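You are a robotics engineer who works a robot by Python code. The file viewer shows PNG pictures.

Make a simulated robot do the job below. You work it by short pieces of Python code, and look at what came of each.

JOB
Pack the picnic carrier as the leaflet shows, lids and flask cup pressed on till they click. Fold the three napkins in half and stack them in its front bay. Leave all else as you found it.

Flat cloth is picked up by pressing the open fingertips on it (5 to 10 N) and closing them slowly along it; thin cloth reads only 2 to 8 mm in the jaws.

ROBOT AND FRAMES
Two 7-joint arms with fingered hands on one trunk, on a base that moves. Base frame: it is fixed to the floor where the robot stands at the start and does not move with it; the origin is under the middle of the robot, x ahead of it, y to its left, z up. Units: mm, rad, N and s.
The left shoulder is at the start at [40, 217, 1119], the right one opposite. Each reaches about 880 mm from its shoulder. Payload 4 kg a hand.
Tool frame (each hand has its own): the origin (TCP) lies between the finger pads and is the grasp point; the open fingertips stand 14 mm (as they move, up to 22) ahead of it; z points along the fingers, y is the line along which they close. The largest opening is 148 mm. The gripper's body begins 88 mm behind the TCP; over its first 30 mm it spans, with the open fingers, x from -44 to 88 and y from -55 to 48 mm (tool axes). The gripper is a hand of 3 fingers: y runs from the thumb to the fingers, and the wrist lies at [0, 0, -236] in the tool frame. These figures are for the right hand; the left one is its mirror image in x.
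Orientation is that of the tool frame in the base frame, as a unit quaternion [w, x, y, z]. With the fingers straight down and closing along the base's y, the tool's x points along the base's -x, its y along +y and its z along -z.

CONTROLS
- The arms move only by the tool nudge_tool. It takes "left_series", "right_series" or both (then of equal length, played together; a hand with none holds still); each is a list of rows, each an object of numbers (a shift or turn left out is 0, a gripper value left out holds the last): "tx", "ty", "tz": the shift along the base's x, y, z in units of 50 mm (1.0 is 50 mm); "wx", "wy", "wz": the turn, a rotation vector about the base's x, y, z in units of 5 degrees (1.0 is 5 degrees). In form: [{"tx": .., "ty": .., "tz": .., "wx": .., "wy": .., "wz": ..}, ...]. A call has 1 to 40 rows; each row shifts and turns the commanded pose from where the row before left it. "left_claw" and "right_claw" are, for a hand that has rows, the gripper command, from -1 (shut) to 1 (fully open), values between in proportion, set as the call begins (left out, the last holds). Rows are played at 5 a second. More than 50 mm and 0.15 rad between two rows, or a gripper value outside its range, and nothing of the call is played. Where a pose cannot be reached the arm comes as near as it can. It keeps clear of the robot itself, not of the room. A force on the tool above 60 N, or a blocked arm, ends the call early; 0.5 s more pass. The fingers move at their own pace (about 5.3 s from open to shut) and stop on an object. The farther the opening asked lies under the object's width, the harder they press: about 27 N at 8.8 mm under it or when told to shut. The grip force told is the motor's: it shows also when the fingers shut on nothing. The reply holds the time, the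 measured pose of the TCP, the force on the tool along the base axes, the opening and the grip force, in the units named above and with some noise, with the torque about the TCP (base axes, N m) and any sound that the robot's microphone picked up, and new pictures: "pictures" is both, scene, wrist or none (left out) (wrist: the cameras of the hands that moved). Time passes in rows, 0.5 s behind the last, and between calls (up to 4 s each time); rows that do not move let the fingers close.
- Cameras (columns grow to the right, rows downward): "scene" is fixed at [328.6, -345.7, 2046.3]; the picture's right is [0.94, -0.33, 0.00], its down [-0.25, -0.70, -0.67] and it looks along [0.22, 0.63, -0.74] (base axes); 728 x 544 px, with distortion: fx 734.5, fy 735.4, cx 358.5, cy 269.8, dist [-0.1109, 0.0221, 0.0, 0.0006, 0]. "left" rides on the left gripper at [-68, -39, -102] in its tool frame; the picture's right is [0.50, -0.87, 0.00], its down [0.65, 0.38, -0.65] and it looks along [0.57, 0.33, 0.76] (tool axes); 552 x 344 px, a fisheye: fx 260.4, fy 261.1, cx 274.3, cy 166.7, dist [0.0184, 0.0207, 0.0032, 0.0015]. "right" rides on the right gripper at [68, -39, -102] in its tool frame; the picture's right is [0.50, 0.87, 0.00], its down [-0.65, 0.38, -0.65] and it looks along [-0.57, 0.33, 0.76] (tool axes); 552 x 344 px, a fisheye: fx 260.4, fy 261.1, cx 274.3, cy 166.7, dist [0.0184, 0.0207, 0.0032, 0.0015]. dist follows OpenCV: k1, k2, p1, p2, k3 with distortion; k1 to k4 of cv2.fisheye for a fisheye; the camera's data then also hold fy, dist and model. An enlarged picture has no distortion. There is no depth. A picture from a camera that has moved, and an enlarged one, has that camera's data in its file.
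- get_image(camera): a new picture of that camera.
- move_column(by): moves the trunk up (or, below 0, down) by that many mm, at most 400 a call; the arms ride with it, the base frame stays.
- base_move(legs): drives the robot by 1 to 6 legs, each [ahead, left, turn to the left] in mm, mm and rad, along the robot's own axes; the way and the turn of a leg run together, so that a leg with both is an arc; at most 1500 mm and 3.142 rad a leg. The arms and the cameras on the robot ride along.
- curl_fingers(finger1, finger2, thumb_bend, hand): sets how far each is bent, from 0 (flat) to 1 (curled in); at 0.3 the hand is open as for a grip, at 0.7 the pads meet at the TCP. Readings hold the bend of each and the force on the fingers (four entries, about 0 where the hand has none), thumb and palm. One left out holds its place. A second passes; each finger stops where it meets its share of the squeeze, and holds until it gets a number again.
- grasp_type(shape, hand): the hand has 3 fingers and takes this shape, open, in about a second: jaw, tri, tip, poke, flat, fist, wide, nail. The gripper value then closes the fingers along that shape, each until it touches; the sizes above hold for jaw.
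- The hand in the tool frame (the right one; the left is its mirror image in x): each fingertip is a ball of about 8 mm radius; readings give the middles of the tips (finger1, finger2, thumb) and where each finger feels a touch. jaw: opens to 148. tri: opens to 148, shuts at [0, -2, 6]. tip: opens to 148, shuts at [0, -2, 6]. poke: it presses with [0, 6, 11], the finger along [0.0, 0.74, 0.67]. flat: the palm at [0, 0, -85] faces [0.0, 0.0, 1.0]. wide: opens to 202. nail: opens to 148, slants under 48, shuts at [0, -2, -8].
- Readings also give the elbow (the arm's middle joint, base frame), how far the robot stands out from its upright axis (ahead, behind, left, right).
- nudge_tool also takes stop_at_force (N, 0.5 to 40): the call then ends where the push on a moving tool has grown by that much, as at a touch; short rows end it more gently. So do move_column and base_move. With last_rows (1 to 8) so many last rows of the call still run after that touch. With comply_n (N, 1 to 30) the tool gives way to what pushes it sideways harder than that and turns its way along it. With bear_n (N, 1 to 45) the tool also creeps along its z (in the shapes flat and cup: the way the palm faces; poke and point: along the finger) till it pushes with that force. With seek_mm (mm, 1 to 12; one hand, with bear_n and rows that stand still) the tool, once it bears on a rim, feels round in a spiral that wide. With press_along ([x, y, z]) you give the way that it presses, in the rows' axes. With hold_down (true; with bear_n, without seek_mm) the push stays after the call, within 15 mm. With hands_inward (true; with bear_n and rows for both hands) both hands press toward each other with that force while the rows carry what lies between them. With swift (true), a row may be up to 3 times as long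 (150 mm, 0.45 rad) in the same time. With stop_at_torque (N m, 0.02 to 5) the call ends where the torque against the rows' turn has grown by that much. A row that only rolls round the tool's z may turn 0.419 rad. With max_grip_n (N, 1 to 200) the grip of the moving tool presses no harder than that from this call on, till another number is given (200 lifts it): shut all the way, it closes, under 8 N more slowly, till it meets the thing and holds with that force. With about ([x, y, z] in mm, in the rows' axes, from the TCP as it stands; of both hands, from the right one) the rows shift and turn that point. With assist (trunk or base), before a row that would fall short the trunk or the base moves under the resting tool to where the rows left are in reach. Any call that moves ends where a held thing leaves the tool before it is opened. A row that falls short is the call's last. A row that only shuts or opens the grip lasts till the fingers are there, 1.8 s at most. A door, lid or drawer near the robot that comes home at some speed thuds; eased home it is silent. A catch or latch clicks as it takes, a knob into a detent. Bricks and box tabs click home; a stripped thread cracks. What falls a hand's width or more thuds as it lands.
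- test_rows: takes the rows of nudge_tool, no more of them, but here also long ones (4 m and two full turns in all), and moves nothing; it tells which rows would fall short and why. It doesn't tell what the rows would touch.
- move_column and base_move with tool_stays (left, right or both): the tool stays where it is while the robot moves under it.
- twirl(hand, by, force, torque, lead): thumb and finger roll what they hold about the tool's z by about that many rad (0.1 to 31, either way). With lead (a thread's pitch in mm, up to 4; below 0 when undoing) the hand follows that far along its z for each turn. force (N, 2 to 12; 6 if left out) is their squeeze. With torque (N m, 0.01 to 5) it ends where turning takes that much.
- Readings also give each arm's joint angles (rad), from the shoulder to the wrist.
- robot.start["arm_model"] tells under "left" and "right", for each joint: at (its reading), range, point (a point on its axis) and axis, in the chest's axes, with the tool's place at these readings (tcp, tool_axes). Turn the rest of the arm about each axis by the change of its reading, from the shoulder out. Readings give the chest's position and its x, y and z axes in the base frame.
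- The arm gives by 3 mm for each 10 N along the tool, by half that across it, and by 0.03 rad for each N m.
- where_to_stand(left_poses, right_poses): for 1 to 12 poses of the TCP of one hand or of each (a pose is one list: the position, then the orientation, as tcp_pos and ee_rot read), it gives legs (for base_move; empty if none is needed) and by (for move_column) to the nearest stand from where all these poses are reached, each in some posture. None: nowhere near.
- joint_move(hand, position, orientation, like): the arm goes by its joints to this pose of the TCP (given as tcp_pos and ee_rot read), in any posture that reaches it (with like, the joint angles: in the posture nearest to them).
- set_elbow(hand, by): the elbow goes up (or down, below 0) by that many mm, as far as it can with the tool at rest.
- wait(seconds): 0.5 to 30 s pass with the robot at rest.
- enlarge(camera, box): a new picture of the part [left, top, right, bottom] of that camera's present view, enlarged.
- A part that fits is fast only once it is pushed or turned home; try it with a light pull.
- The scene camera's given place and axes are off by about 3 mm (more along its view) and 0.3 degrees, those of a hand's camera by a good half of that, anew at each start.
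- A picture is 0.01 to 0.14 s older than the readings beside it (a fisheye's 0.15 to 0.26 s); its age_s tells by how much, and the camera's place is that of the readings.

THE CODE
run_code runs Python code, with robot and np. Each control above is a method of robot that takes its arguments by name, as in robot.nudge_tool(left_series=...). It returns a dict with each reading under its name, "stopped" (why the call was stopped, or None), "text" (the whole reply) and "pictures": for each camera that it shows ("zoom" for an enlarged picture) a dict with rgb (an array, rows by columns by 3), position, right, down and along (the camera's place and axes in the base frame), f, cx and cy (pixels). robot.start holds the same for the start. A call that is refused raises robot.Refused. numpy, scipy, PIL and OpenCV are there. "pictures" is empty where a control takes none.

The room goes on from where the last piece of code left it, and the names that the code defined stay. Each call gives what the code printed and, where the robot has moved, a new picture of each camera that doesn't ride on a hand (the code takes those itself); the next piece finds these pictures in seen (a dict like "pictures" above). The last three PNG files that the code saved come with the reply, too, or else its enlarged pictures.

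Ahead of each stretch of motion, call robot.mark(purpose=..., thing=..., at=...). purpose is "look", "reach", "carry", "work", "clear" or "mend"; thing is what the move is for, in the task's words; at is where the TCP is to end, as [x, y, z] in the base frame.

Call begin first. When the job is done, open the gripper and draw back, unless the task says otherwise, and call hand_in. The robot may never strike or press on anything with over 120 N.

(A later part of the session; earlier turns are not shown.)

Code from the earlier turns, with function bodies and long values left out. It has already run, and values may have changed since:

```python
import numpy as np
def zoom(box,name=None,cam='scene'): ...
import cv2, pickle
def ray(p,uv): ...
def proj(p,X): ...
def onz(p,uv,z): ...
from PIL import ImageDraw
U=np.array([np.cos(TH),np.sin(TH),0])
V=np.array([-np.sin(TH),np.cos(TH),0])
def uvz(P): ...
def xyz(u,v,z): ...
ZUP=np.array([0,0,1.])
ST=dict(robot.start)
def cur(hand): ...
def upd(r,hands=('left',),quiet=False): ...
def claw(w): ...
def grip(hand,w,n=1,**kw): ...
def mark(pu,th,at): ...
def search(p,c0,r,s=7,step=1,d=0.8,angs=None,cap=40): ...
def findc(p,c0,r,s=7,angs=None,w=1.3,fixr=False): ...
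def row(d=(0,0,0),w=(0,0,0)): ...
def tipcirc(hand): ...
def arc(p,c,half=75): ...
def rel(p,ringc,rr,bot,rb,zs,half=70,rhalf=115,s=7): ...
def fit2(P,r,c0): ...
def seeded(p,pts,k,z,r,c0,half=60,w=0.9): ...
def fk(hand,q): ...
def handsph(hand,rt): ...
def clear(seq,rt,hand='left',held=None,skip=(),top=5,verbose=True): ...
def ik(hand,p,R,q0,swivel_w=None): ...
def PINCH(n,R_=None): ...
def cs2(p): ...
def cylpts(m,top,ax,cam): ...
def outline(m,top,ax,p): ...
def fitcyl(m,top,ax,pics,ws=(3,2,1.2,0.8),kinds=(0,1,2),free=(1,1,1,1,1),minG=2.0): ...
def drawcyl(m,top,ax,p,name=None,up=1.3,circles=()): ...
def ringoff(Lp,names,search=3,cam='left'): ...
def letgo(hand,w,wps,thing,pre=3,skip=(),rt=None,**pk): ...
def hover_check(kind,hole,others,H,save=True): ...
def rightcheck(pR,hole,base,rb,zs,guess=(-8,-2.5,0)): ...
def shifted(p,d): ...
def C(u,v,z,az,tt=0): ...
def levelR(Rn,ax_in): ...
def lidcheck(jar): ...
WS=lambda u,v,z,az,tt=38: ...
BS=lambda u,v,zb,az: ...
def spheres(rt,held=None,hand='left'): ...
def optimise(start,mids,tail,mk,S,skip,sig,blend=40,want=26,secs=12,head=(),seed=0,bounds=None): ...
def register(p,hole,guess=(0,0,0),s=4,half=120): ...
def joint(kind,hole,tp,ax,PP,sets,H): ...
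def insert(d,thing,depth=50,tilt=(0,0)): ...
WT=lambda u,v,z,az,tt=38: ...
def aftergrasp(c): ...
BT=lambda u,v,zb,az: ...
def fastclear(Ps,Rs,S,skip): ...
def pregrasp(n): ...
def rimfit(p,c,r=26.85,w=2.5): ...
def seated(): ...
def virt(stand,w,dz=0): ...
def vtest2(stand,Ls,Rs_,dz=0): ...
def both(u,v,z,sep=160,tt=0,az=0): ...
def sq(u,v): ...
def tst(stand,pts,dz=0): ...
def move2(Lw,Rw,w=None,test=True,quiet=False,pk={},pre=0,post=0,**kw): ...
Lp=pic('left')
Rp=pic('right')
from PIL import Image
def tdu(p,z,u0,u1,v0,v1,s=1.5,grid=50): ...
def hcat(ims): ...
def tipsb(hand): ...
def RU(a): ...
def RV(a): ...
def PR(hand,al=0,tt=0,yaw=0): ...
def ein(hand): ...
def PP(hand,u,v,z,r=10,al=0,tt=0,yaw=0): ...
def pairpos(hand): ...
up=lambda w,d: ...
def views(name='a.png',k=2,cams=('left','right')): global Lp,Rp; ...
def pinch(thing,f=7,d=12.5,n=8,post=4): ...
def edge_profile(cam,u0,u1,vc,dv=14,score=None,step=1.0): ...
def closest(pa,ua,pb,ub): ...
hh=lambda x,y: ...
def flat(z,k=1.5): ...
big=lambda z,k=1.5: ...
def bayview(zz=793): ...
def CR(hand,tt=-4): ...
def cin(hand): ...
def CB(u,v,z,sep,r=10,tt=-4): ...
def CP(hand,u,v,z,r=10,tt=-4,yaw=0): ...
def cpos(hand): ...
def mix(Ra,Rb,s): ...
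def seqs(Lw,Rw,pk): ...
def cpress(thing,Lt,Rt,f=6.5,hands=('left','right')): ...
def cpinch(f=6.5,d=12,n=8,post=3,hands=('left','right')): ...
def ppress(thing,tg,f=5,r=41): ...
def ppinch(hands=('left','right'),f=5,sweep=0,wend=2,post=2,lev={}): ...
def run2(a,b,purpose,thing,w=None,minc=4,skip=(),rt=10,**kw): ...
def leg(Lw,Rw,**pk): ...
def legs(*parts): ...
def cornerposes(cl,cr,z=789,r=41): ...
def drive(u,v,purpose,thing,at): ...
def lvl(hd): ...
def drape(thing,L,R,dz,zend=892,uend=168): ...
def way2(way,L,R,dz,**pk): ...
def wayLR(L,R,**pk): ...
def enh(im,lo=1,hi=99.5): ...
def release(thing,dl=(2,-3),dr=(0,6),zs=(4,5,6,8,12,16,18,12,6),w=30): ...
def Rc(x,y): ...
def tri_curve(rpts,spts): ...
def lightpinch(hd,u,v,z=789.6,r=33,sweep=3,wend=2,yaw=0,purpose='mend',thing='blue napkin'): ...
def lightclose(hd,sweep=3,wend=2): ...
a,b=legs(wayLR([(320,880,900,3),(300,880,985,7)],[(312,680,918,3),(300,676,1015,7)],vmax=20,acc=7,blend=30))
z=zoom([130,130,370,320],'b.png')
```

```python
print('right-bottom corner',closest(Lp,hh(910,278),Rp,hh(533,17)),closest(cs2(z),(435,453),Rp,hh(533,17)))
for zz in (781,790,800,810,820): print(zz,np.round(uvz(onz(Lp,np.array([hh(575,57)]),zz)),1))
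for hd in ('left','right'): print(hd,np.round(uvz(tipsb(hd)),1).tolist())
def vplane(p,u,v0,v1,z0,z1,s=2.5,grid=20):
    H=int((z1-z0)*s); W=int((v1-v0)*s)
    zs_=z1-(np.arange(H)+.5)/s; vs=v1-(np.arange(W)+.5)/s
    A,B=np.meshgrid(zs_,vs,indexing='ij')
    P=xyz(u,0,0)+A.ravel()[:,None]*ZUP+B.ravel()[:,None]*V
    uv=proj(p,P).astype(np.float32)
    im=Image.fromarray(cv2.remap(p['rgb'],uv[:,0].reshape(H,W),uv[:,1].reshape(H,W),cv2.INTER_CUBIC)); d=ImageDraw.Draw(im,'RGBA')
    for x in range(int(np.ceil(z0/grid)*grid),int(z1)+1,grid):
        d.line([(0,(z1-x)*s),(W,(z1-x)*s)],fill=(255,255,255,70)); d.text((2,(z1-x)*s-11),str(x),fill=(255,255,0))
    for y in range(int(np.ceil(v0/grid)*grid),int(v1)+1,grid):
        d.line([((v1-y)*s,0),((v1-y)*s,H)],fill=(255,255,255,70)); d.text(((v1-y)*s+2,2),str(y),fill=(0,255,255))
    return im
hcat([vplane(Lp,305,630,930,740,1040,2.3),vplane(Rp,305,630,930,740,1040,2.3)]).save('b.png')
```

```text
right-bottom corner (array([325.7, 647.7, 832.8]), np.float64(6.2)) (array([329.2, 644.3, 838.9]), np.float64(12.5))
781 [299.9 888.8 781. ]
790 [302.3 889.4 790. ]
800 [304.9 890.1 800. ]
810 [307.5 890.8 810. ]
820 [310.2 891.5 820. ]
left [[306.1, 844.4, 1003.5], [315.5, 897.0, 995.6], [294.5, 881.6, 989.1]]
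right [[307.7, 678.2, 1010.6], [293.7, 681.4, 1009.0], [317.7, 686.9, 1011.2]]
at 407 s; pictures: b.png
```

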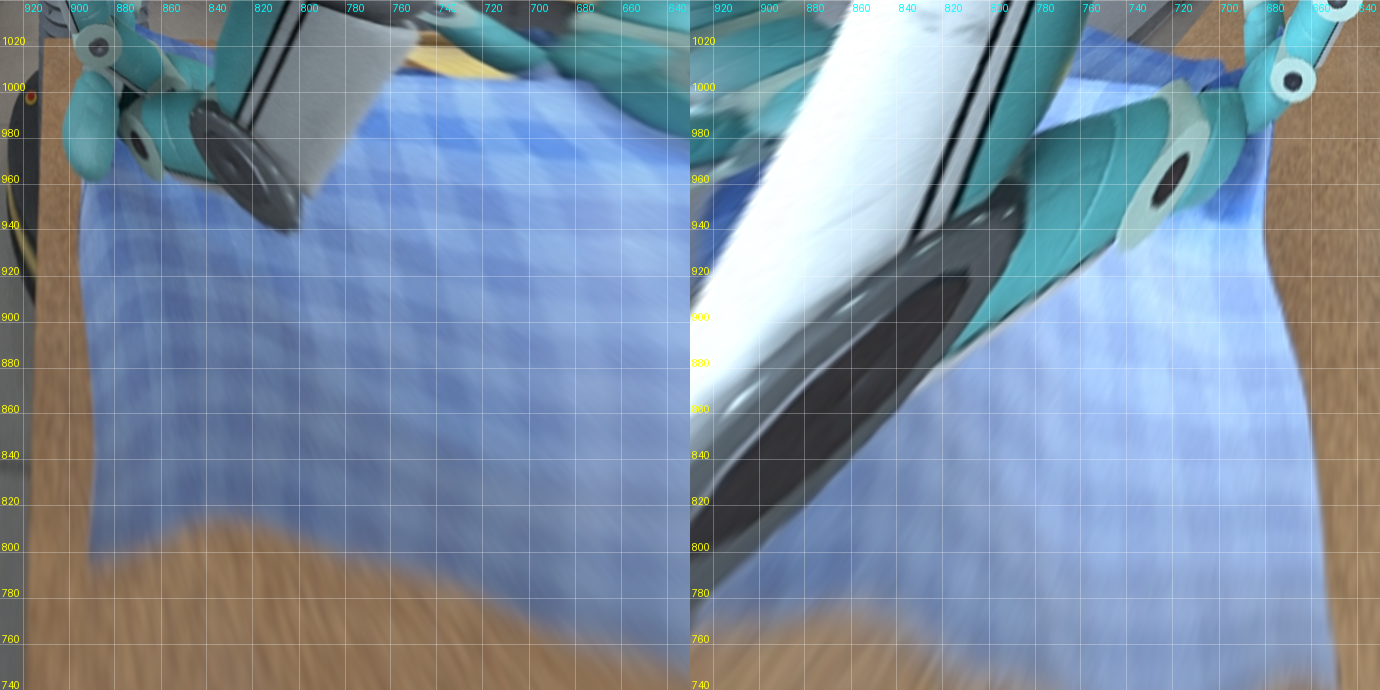

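```python
a,b=legs(wayLR([(230,830,1025,9),(25,690,1040,12)],[(230,633,1046,9),(25,493,1060,12)],vmax=28,acc=7,blend=60))
r=run2(a,b,'carry','blue napkin')
if r and not r['stopped']:
    r=drive(-292,350,'carry','blue napkin',xyz(-6,270,1040))
views()
z=zoom([90,330,330,544],'b.png')
print(ST['left_grip_force'] if 'left_grip_force' in ST else [k for k in ST if 'grip' in k])
```

```text
clearance: [(192, 'table', 'th', 0.0), (235, 'shelf', 'wrist', 3.7)] of 17
  clearance: [(76, 'shelf', 'cam', 0.0), (221, 'table', 'th', 0.0)] of 17
t 411.7 stopped: None
left uvz [  25.   690.6 1038.7] F [0.8, -0.8, -0.4] T [-0.03, 0.07, 0.01] w 0.0 gf 26.7 bend [0.91, 0.84, 0.84] ff [0.1, 0.0, 0.0, 0.1, 0.0, 0.0]
  tips [[26.7, -20.8, -21.4], [-23.5, -3.0, -10.1], [0.3, 6.3, -1.9]] q [2.107, -0.026, -1.63, 1.78, -1.372, 1.73, 0.649] elbow [  90.4  952.7 1303. ]
right uvz [  25.2  492.1 1059.4] F [-0.2, 1.1, -0.2] T [-0.01, 0.02, 0.01] w 14.6 gf 27.3 bend [0.74, 0.7, 0.6] ff [0.1, 0.0, 0.0, 0.2, 0.1, 0.1]
  tips [[2.3, -8.1, 4.0], [-7.5, 2.0, 7.1], [-0.2, -19.8, 1.8]] q [2.271, 1.021, -1.78, 2.244, -1.688, 2.251, -0.101] elbow [ -53.6  262.6 1253. ]
  extra {"left joints allow a turn about the tool's z of": [3.665, -2.967], "right joints allow a turn about the tool's z of": [3.142, -2.793]}
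t 414.8 None base [-292.5  352.5    0. ] 0.009 [  -2.  274. 1039.] [  -0.   75. 1060.]
['left_grip_width', 'right_grip_width']
at 416 s; pictures: scene, a.png, b.png
```

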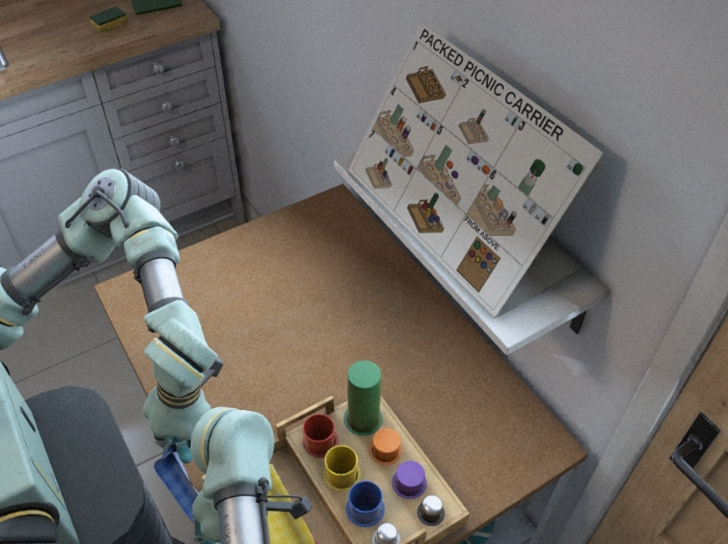

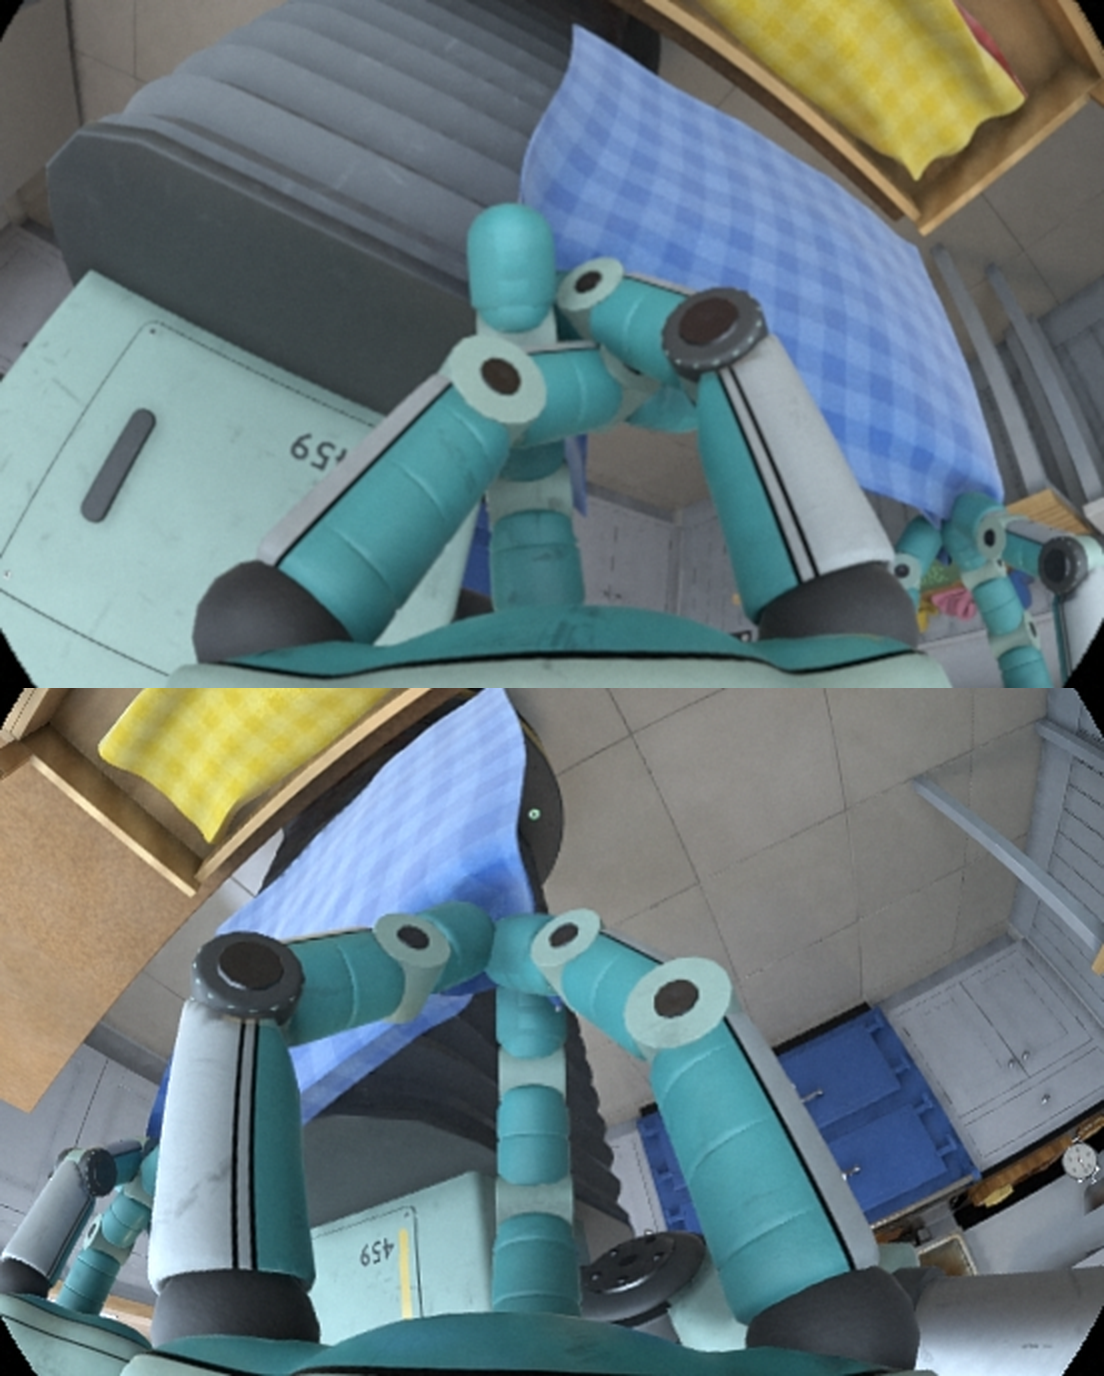

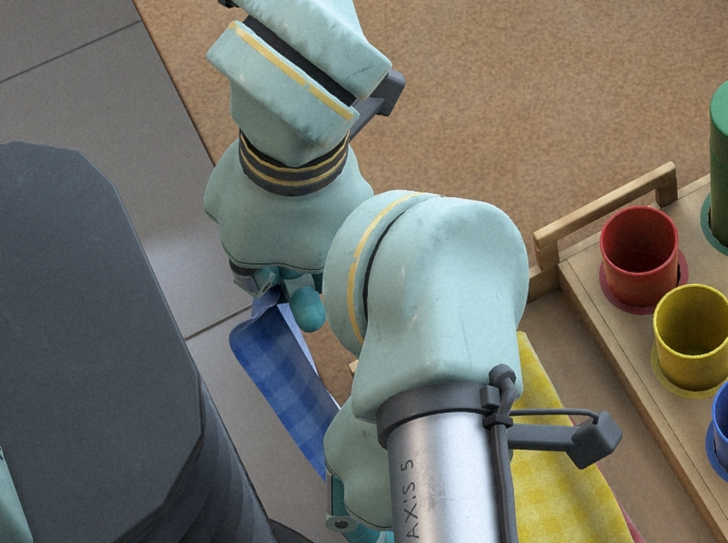

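```python
print('left-bottom',closest(Lp,hh(575,25),Rp,hh(215,245)))
for u_ in (5,15,25,35):
    d=ray(Lp,np.array([hh(915,245)]))[0]; o=np.array(Lp['position']); t=(u_-uvz(o)[0])/(d@U); print('right-bottom if u',u_,np.round(uvz(o+d*t),1))
for hd in ('left','right'): print(hd,np.round(uvz(tipsb(hd)),1).tolist())
zf=zoom([140,430,220,530],'a.png')
tdu(cs2(zf),1030,-80,60,140,320,4,10).save('b.png')
hcat([Image.fromarray(zoom([230,170,360,300],None,'left')['rgb']),Image.fromarray(zoom([140,110,290,240],None,'right')['rgb'])]).save('c.png')
```

```text
left-bottom (array([  7.1, 292.5, 870. ]), np.float64(0.1))
right-bottom if u 5 [  5.  -57.  761.2]
right-bottom if u 15 [ 15.  -12.3 806.9]
right-bottom if u 25 [ 25.   32.3 852.5]
right-bottom if u 35 [ 35.   77.  898.2]
left [[5.7, 238.8, 1056.5], [14.6, 292.4, 1046.9], [-6.8, 276.9, 1041.9]]
right [[6.8, 77.0, 1054.3], [-7.3, 80.2, 1053.8], [15.8, 85.2, 1054.0]]
at 416 s; pictures: a.png, b.png, c.png
```

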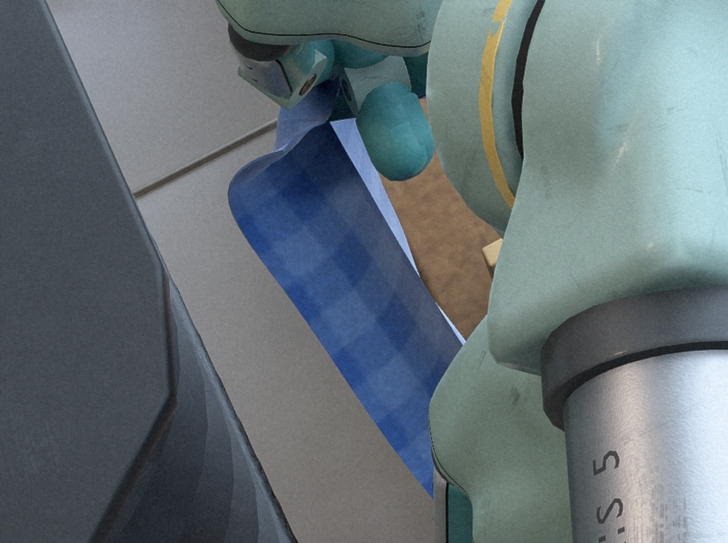

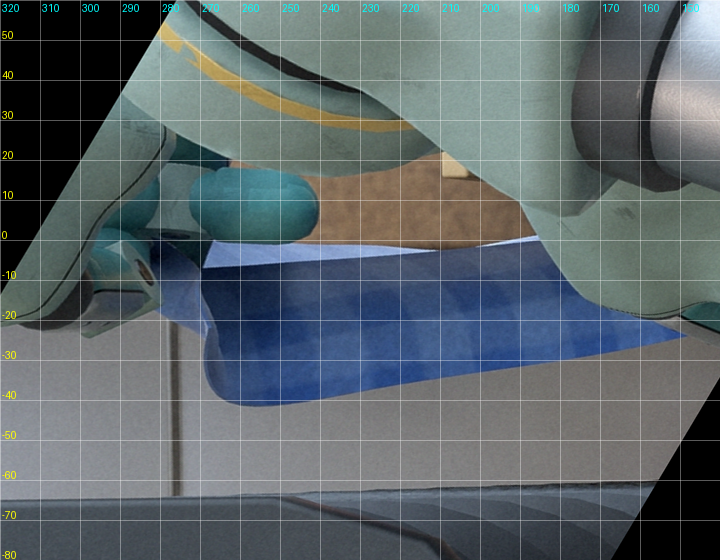

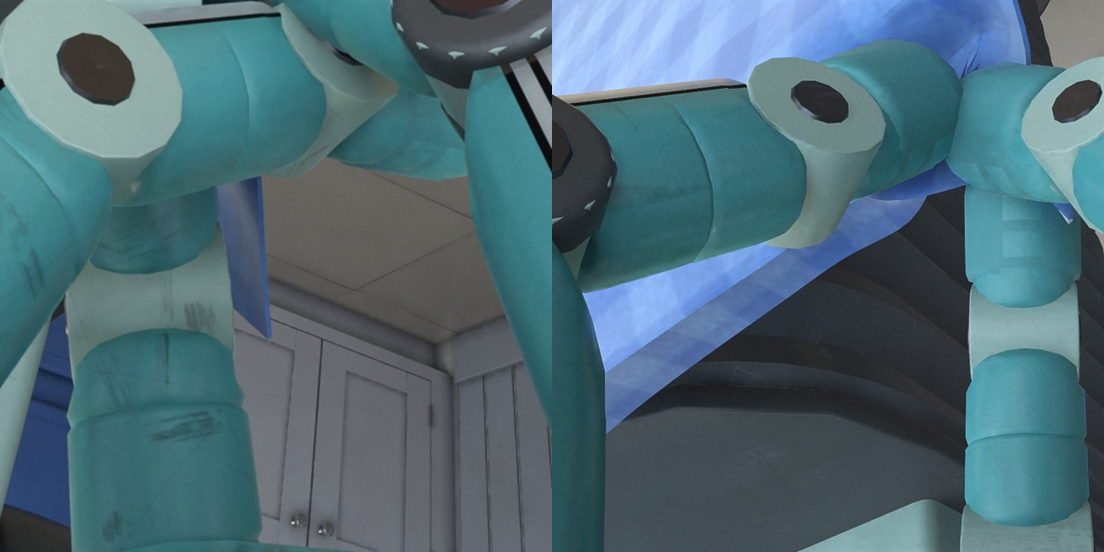

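```python
way=[(-8,1005,12),(-6,955,12),(34,942,12),(100,930,11),(140,924,10),(160,926,10)]
Lw=[(u,265.5,z_,t) for u,z_,t in way]; Rw=[(u-8,67,z_+20,t) for u,z_,t in way]
a,b=legs(wayLR(Lw,Rw,vmax=15,acc=7,blend=22))
r=run2(a,b,'carry','blue napkin')
z=bayview(815)
```

```text
clearance: [(54, 'rtum', 'th', 20.0), (58, 'flask', 'cam', 20.0)] of 20
  clearance: [(78, 'hR', 'f1', 19.7), (81, 'btum', 'th', 20.0)] of 20
t 420.3 stopped: None
left uvz [159.4 263.6 925.8] F [0.5, -1.1, -0.4] T [0.02, 0.03, 0.01] w 0.0 gf 26.8 bend [0.91, 0.84, 0.87] ff [0.0, 0.0, 0.0, 0.0, 0.1, 0.0]
  tips [[27.8, -19.9, -21.3], [-23.5, -3.0, -10.1], [0.2, 7.5, -1.8]] q [1.892, -0.12, -1.93, 1.292, -1.511, 1.696, 0.206] elbow [  91.1  501.9 1223. ]
right uvz [151.5  65.2 945.3] F [-0.3, 0.6, 0.0] T [0.05, -0.05, -0.01] w 14.6 gf 26.8 bend [0.74, 0.7, 0.6] ff [0.0, 0.1, 0.0, 0.0, 0.0, 0.0]
  tips [[2.3, -8.1, 4.0], [-7.5, 2.0, 7.1], [-0.2, -19.8, 1.8]] q [1.955, 0.86, -1.929, 1.836, -1.899, 1.969, -0.258] elbow [  -2.5 -119.8 1207. ]
  extra {"left joints allow a turn about the tool's z of": [3.142, -2.793], "right joints allow a turn about the tool's z of": [3.84, -2.793]}
at 420 s; pictures: scene, a.png, b.png, c.png
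```

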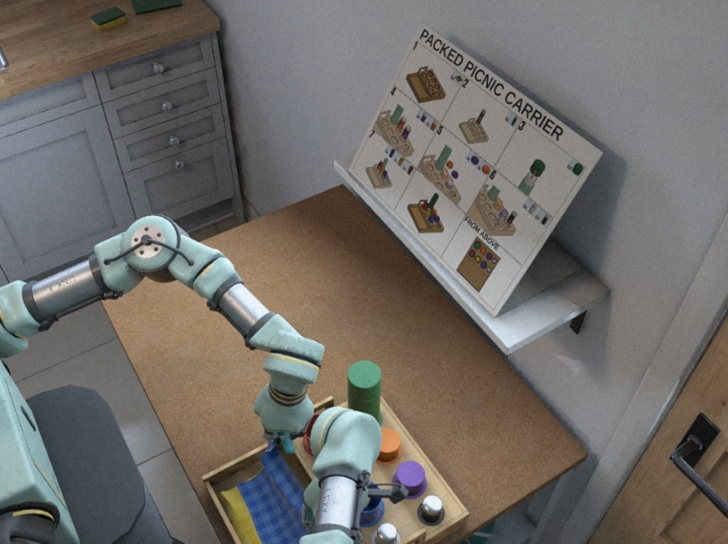

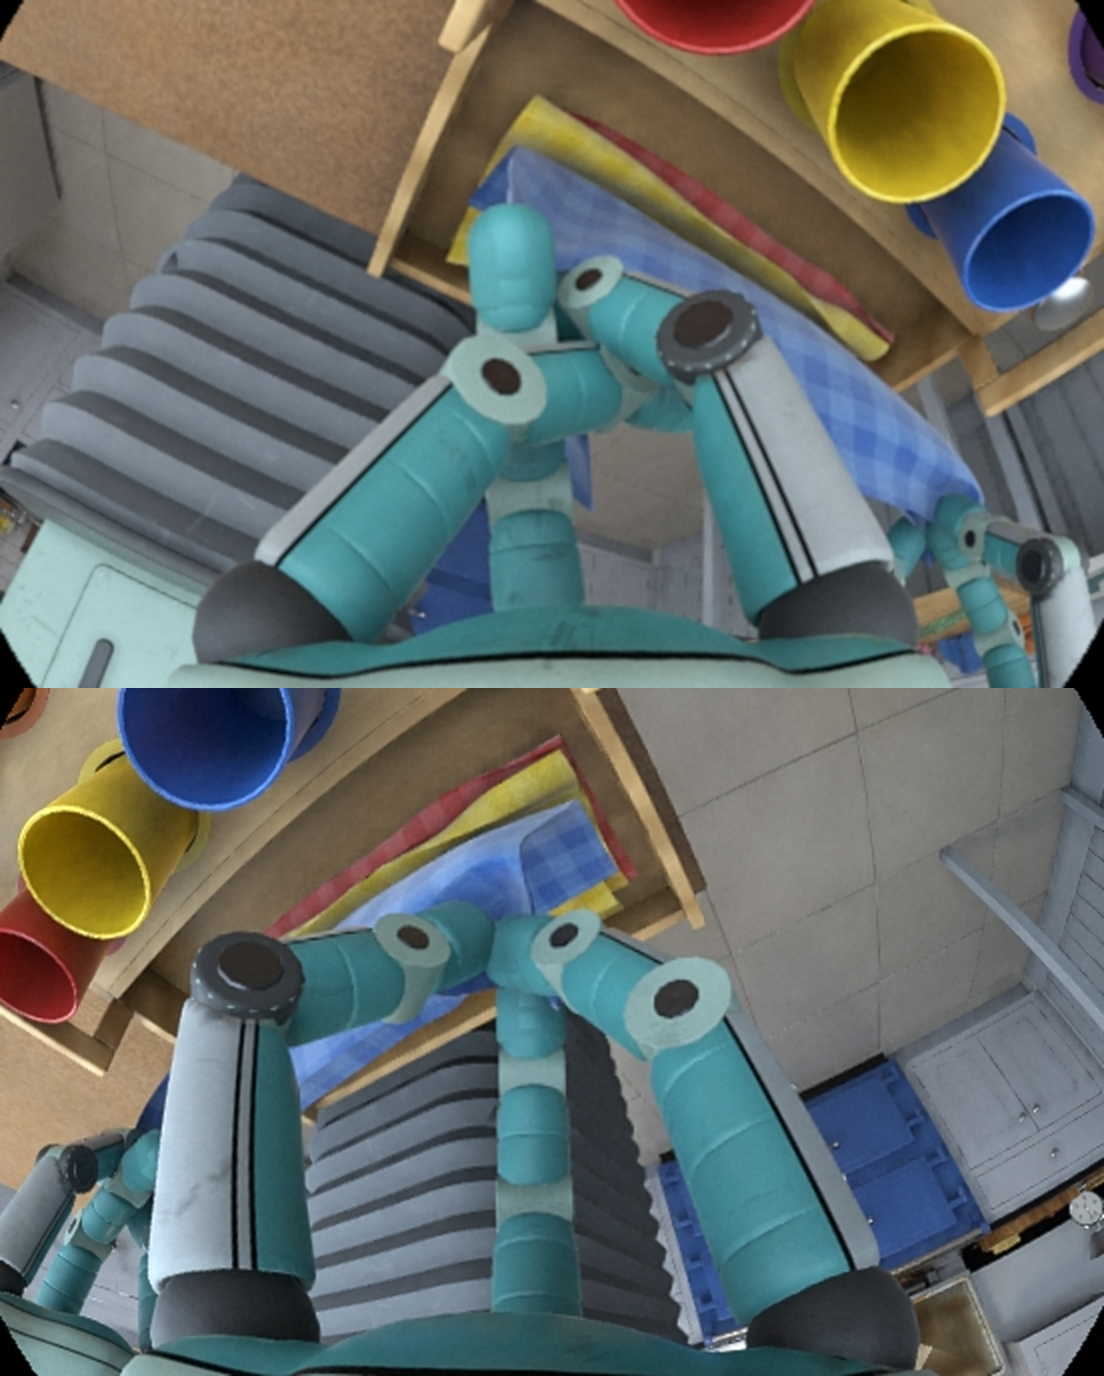

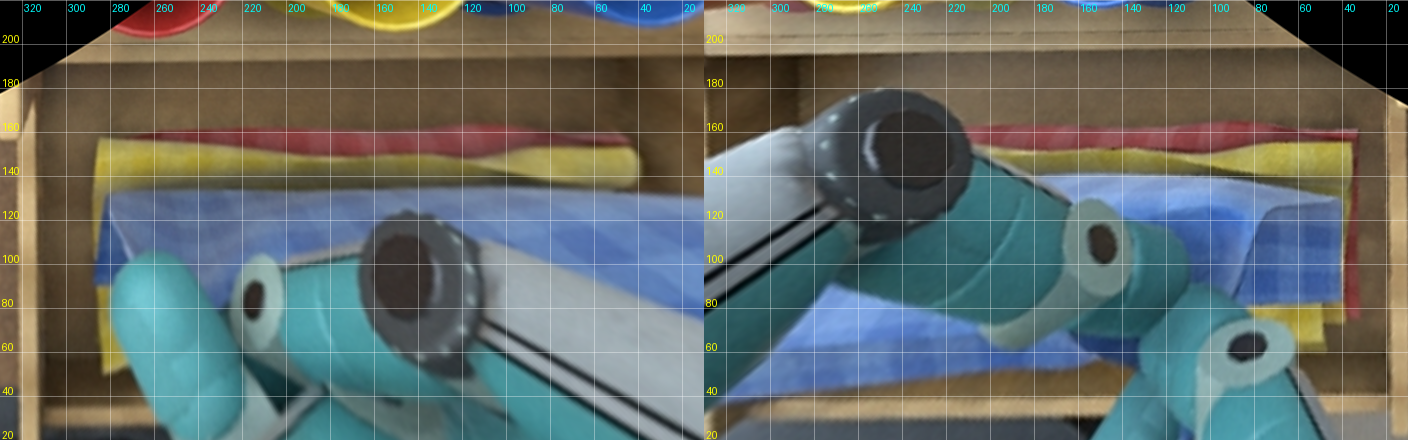

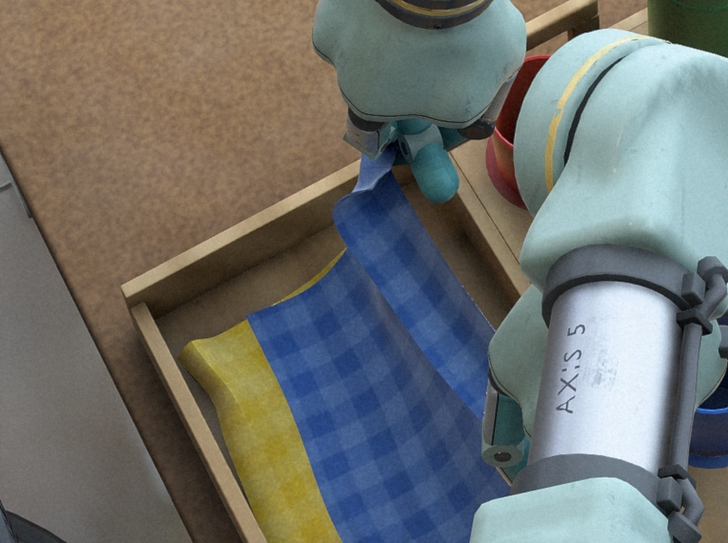

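```python
Lw=[(125,265,958,11),(82,264.5,992,12),(46,264,997,12)]; Rw=[(115,66.5,978,11),(70,66,1012,12),(34,65.5,1017,12)]
a,b=legs(wayLR(Lw,Rw,vmax=13,acc=6,blend=18))
r=run2(a,b,'mend','blue napkin')
views(); z=zoom([150,400,350,544],'c.png')
hcat([tdu(Lp,825,0,180,10,330,2.2,20),tdu(Rp,825,0,180,10,330,2.2,20)]).save('b.png')
```

```text
clearance: [(54, 'rtum', 'th', 0.0), (58, 'flask', 'cam', 0.0)] of 14
  clearance: [(77, 'hR', 'f1', 0.0), (81, 'btum', 'th', 0.0)] of 14
t 423.7 stopped: None
left uvz [ 46.2 264.1 997.5] F [0.7, -0.8, -0.3] T [-0.01, 0.06, 0.0] w 0.0 gf 26.8 bend [0.91, 0.84, 0.86] ff [0.0, 0.1, 0.1, 0.0, 0.0, 0.0]
  tips [[27.8, -19.9, -21.3], [-24.7, -4.4, -10.8], [-0.1, 7.0, -3.3]] q [2.04, -0.054, -1.751, 1.66, -1.419, 1.698, 0.524] elbow [  73.1  523.8 1279. ]
right uvz [  33.9   65.3 1017.1] F [0.1, 0.9, 0.2] T [0.01, 0.04, 0.02] w 14.6 gf 27.4 bend [0.74, 0.7, 0.6] ff [0.0, 0.0, 0.1, 0.0, 0.0, 0.1]
  tips [[2.3, -8.1, 4.0], [-7.5, 2.0, 7.1], [-0.2, -19.8, 1.8]] q [2.159, 1.023, -1.838, 2.194, -1.784, 2.162, -0.122] elbow [ -63.1 -157.7 1232. ]
  extra {"left joints allow a turn about the tool's z of": [3.491, -2.793], "right joints allow a turn about the tool's z of": [3.491, -2.793]}
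at 424 s; pictures: scene, a.png, c.png, b.png
```

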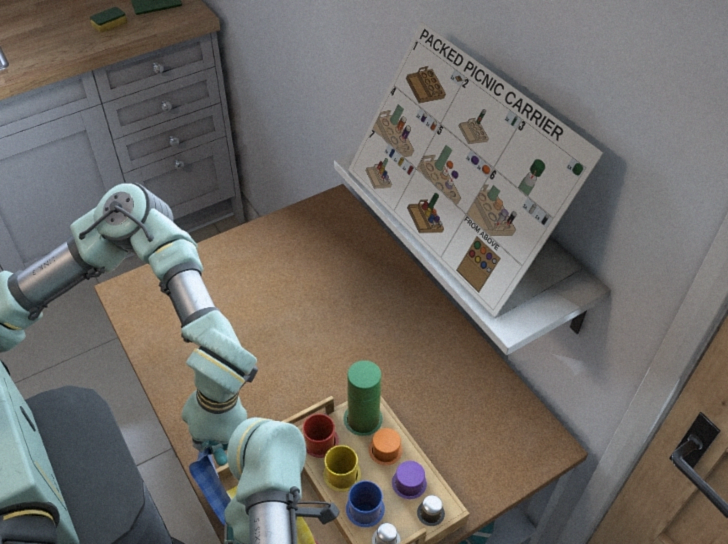

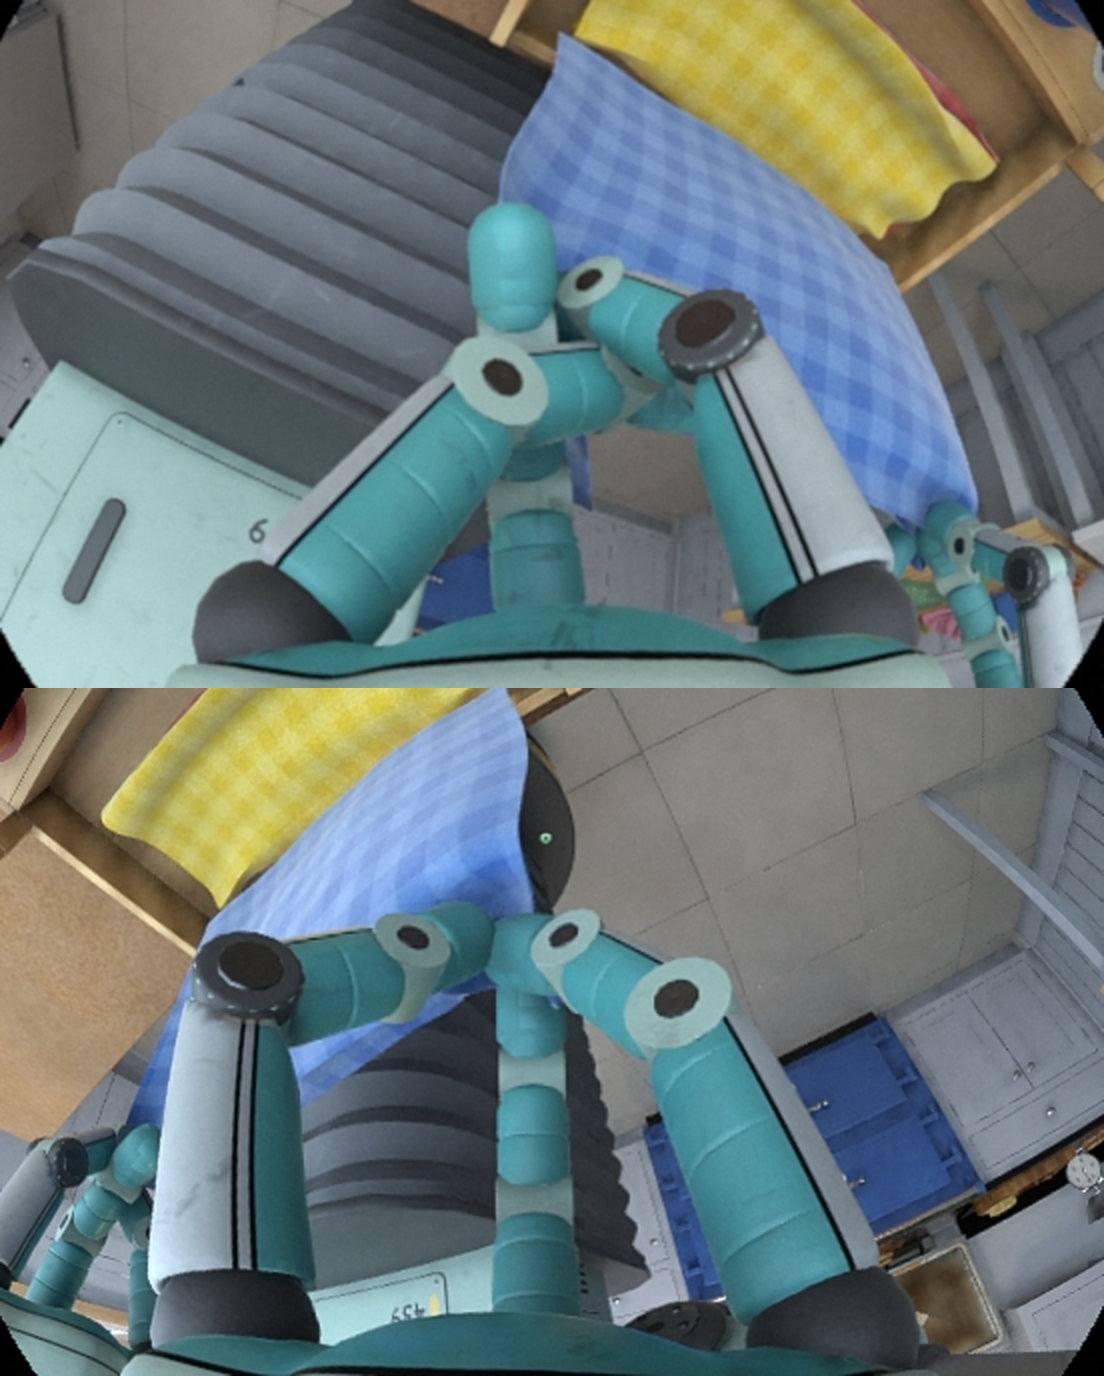

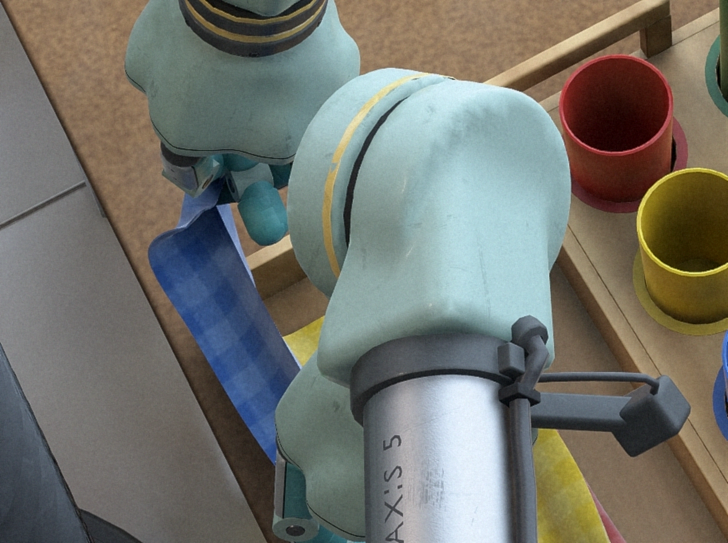

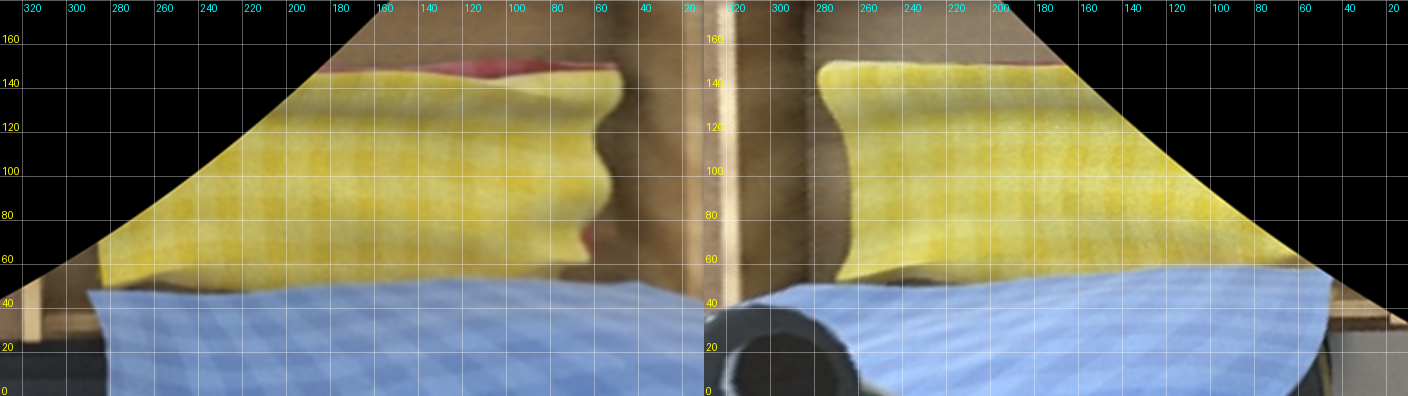

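```python
Lw=[(49,261,978,12),(78,260.5,968,12),(98,260.5,946,11),(126,260.5,918,10),(156,260.5,884,10)]
Rw=[(37,62.5,998,12),(70,62,988,12),(93,62,966,11),(121,62,938,10),(150,62,904,10)]
a,b=legs(wayLR(Lw,Rw,vmax=11,acc=6,blend=10))
r=run2(a,b,'carry','blue napkin')
z=bayview(815)
```

```text
clearance: [(33, 'rtum', 'th', 18.0), (37, 'hL', 'f1', 18.0)] of 18
  clearance: [(43, 'hR', 'f1', 18.0), (53, 'btum', 'th', 18.0)] of 18
t 428.5 stopped: None
left uvz [155.9 260.  883.9] F [0.8, -1.1, 0.2] T [0.0, 0.07, 0.02] w 0.0 gf 27.1 bend [0.91, 0.84, 0.86] ff [0.0, 0.0, 0.0, 0.0, 0.0, 0.0]
  tips [[27.8, -19.9, -21.3], [-24.7, -4.4, -10.8], [-0.1, 7.0, -3.3]] q [1.819, -0.134, -1.96, 1.297, -1.536, 1.627, 0.257] elbow [  97.2  496.6 1196. ]
right uvz [149.3  61.4 903.8] F [-0.1, 0.7, 0.1] T [0.06, 0.01, 0.03] w 14.6 gf 27.0 bend [0.74, 0.7, 0.6] ff [0.0, 0.0, 0.0, 0.1, 0.0, 0.0]
  tips [[2.3, -8.1, 4.0], [-7.5, 2.0, 7.1], [-0.2, -19.8, 1.8]] q [1.874, 0.876, -1.944, 1.859, -1.929, 1.88, -0.195] elbow [  -0.2 -123.4 1185. ]
  extra {"left joints allow a turn about the tool's z of": [3.142, -2.793], "right joints allow a turn about the tool's z of": [3.84, -2.793]}
at 428 s; pictures: scene, a.png, b.png, c.png
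```

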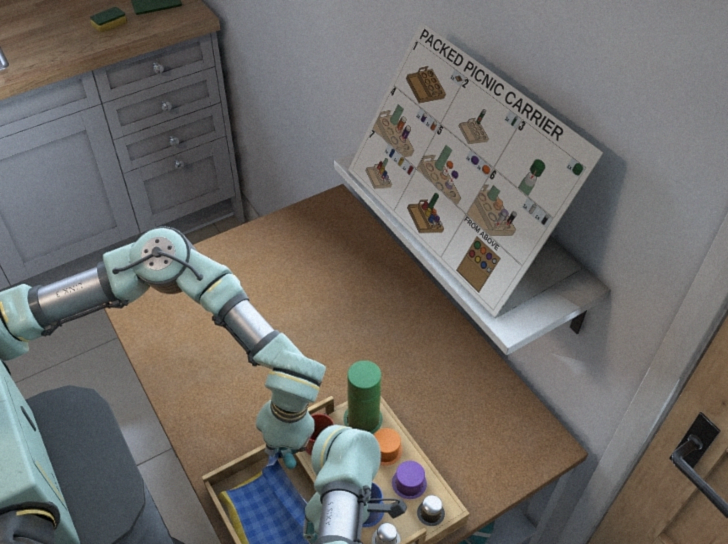

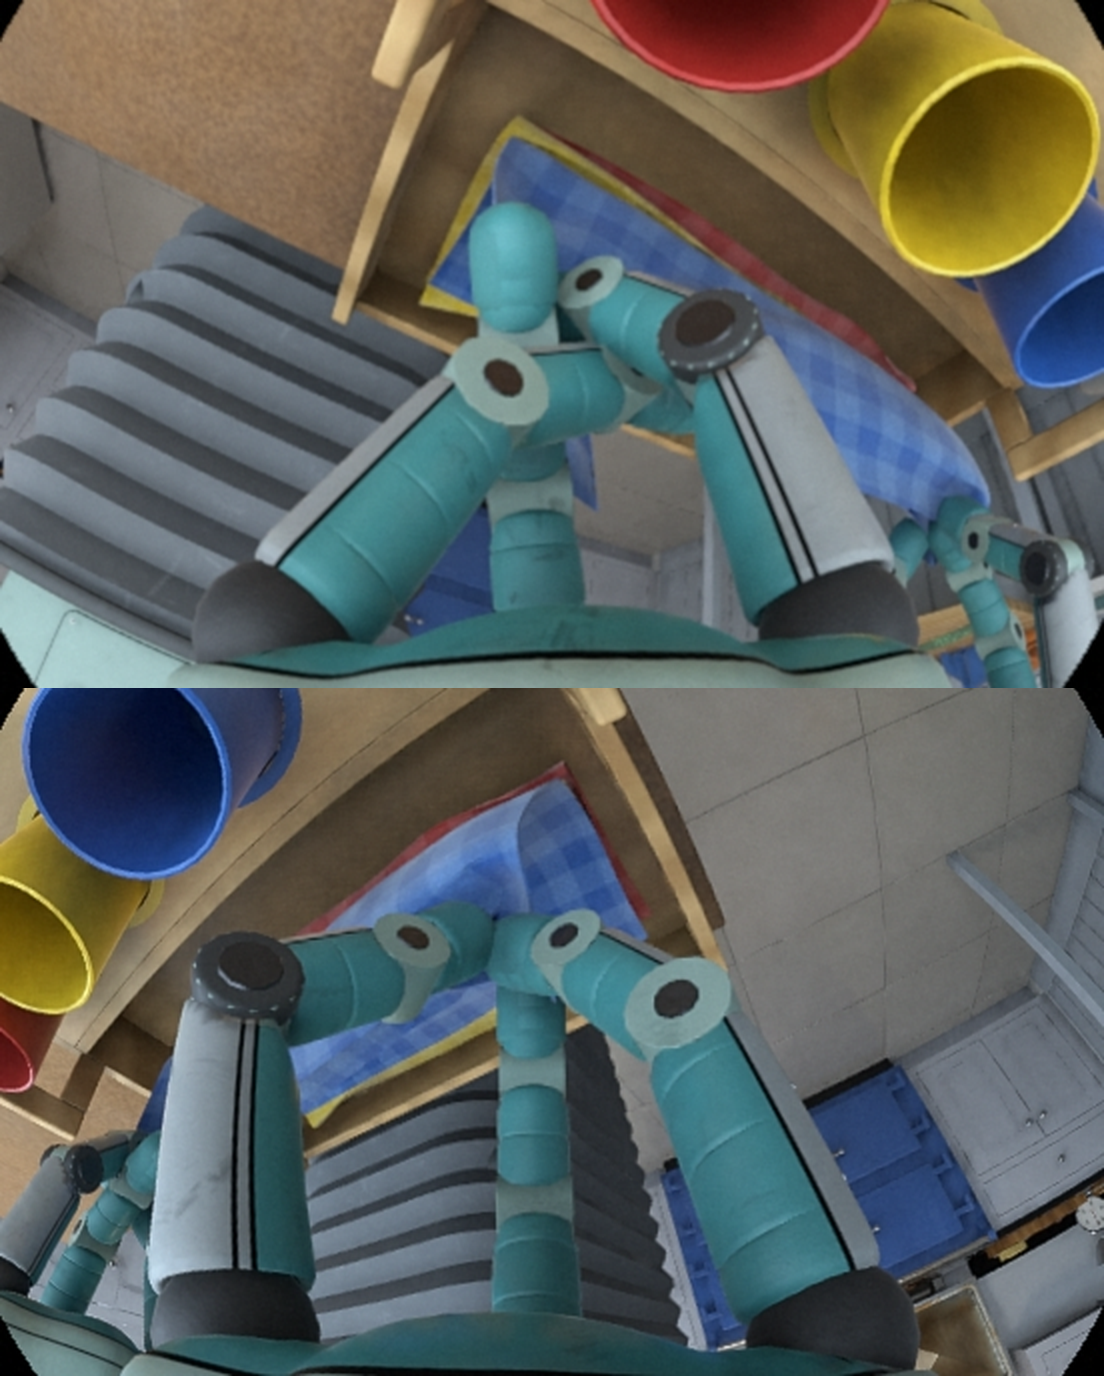

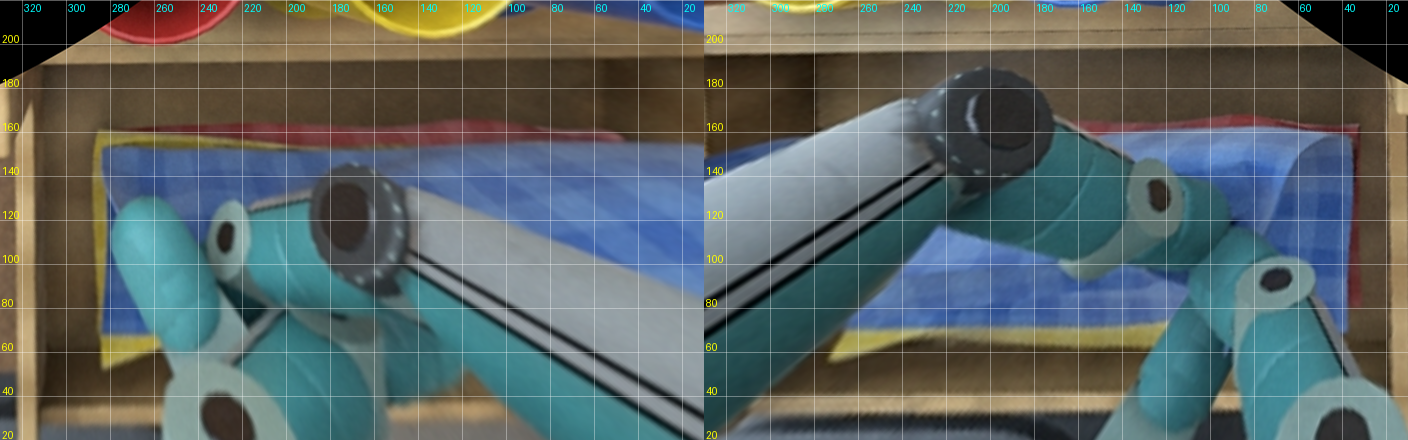

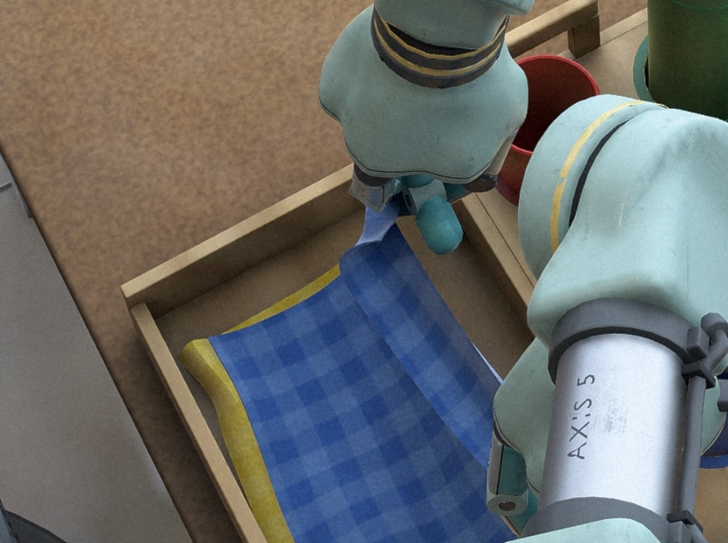

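```python
Lw=[(134,260.5,877,10),(116,261,866,10),(121,261,846,10)]
Rw=[(118,62,895,10),(92,62.5,878,10),(98,62.5,854,10)]
a,b=legs(wayLR(Lw,Rw,vmax=10,acc=6,blend=9))
r=run2(a,b,'work','blue napkin')
z=bayview(822)
```

```text
clearance: [(28, 'wL', 'f1', 11.0), (33, 'rtum', 'th', 0.0)] of 11
  clearance: [(25, 'wR', 'f1', 11.0), (42, 'wF', 'f2', 11.0)] of 11
t 431.1 stopped: None
left uvz [120.5 261.2 845.5] F [0.4, -0.7, -0.2] T [0.03, 0.02, 0.01] w 0.0 gf 27.3 bend [0.91, 0.84, 0.84] ff [0.0, 0.0, 0.0, 0.1, 0.0, 0.0]
  tips [[27.8, -20.0, -22.1], [-24.7, -4.4, -10.8], [-0.3, 6.8, -2.5]] q [1.761, -0.117, -1.967, 1.45, -1.587, 1.52, 0.44] elbow [ 102.5  502.8 1177. ]
right uvz [ 98.2  62.6 854.4] F [0.2, 0.2, 0.5] T [0.1, 0.03, 0.01] w 14.6 gf 27.0 bend [0.74, 0.7, 0.6] ff [0.0, 0.0, 0.1, 0.0, 0.0, 0.1]
  tips [[2.3, -8.1, 4.0], [-7.5, 2.0, 7.1], [-0.2, -19.8, 1.8]] q [1.766, 0.965, -1.939, 2.066, -2.005, 1.778, -0.012] elbow [ -17.8 -145.3 1154. ]
  extra {"left joints allow a turn about the tool's z of": [3.316, -2.618], "right joints allow a turn about the tool's z of": [3.665, -2.967]}
at 431 s; pictures: scene, a.png, b.png, c.png
```

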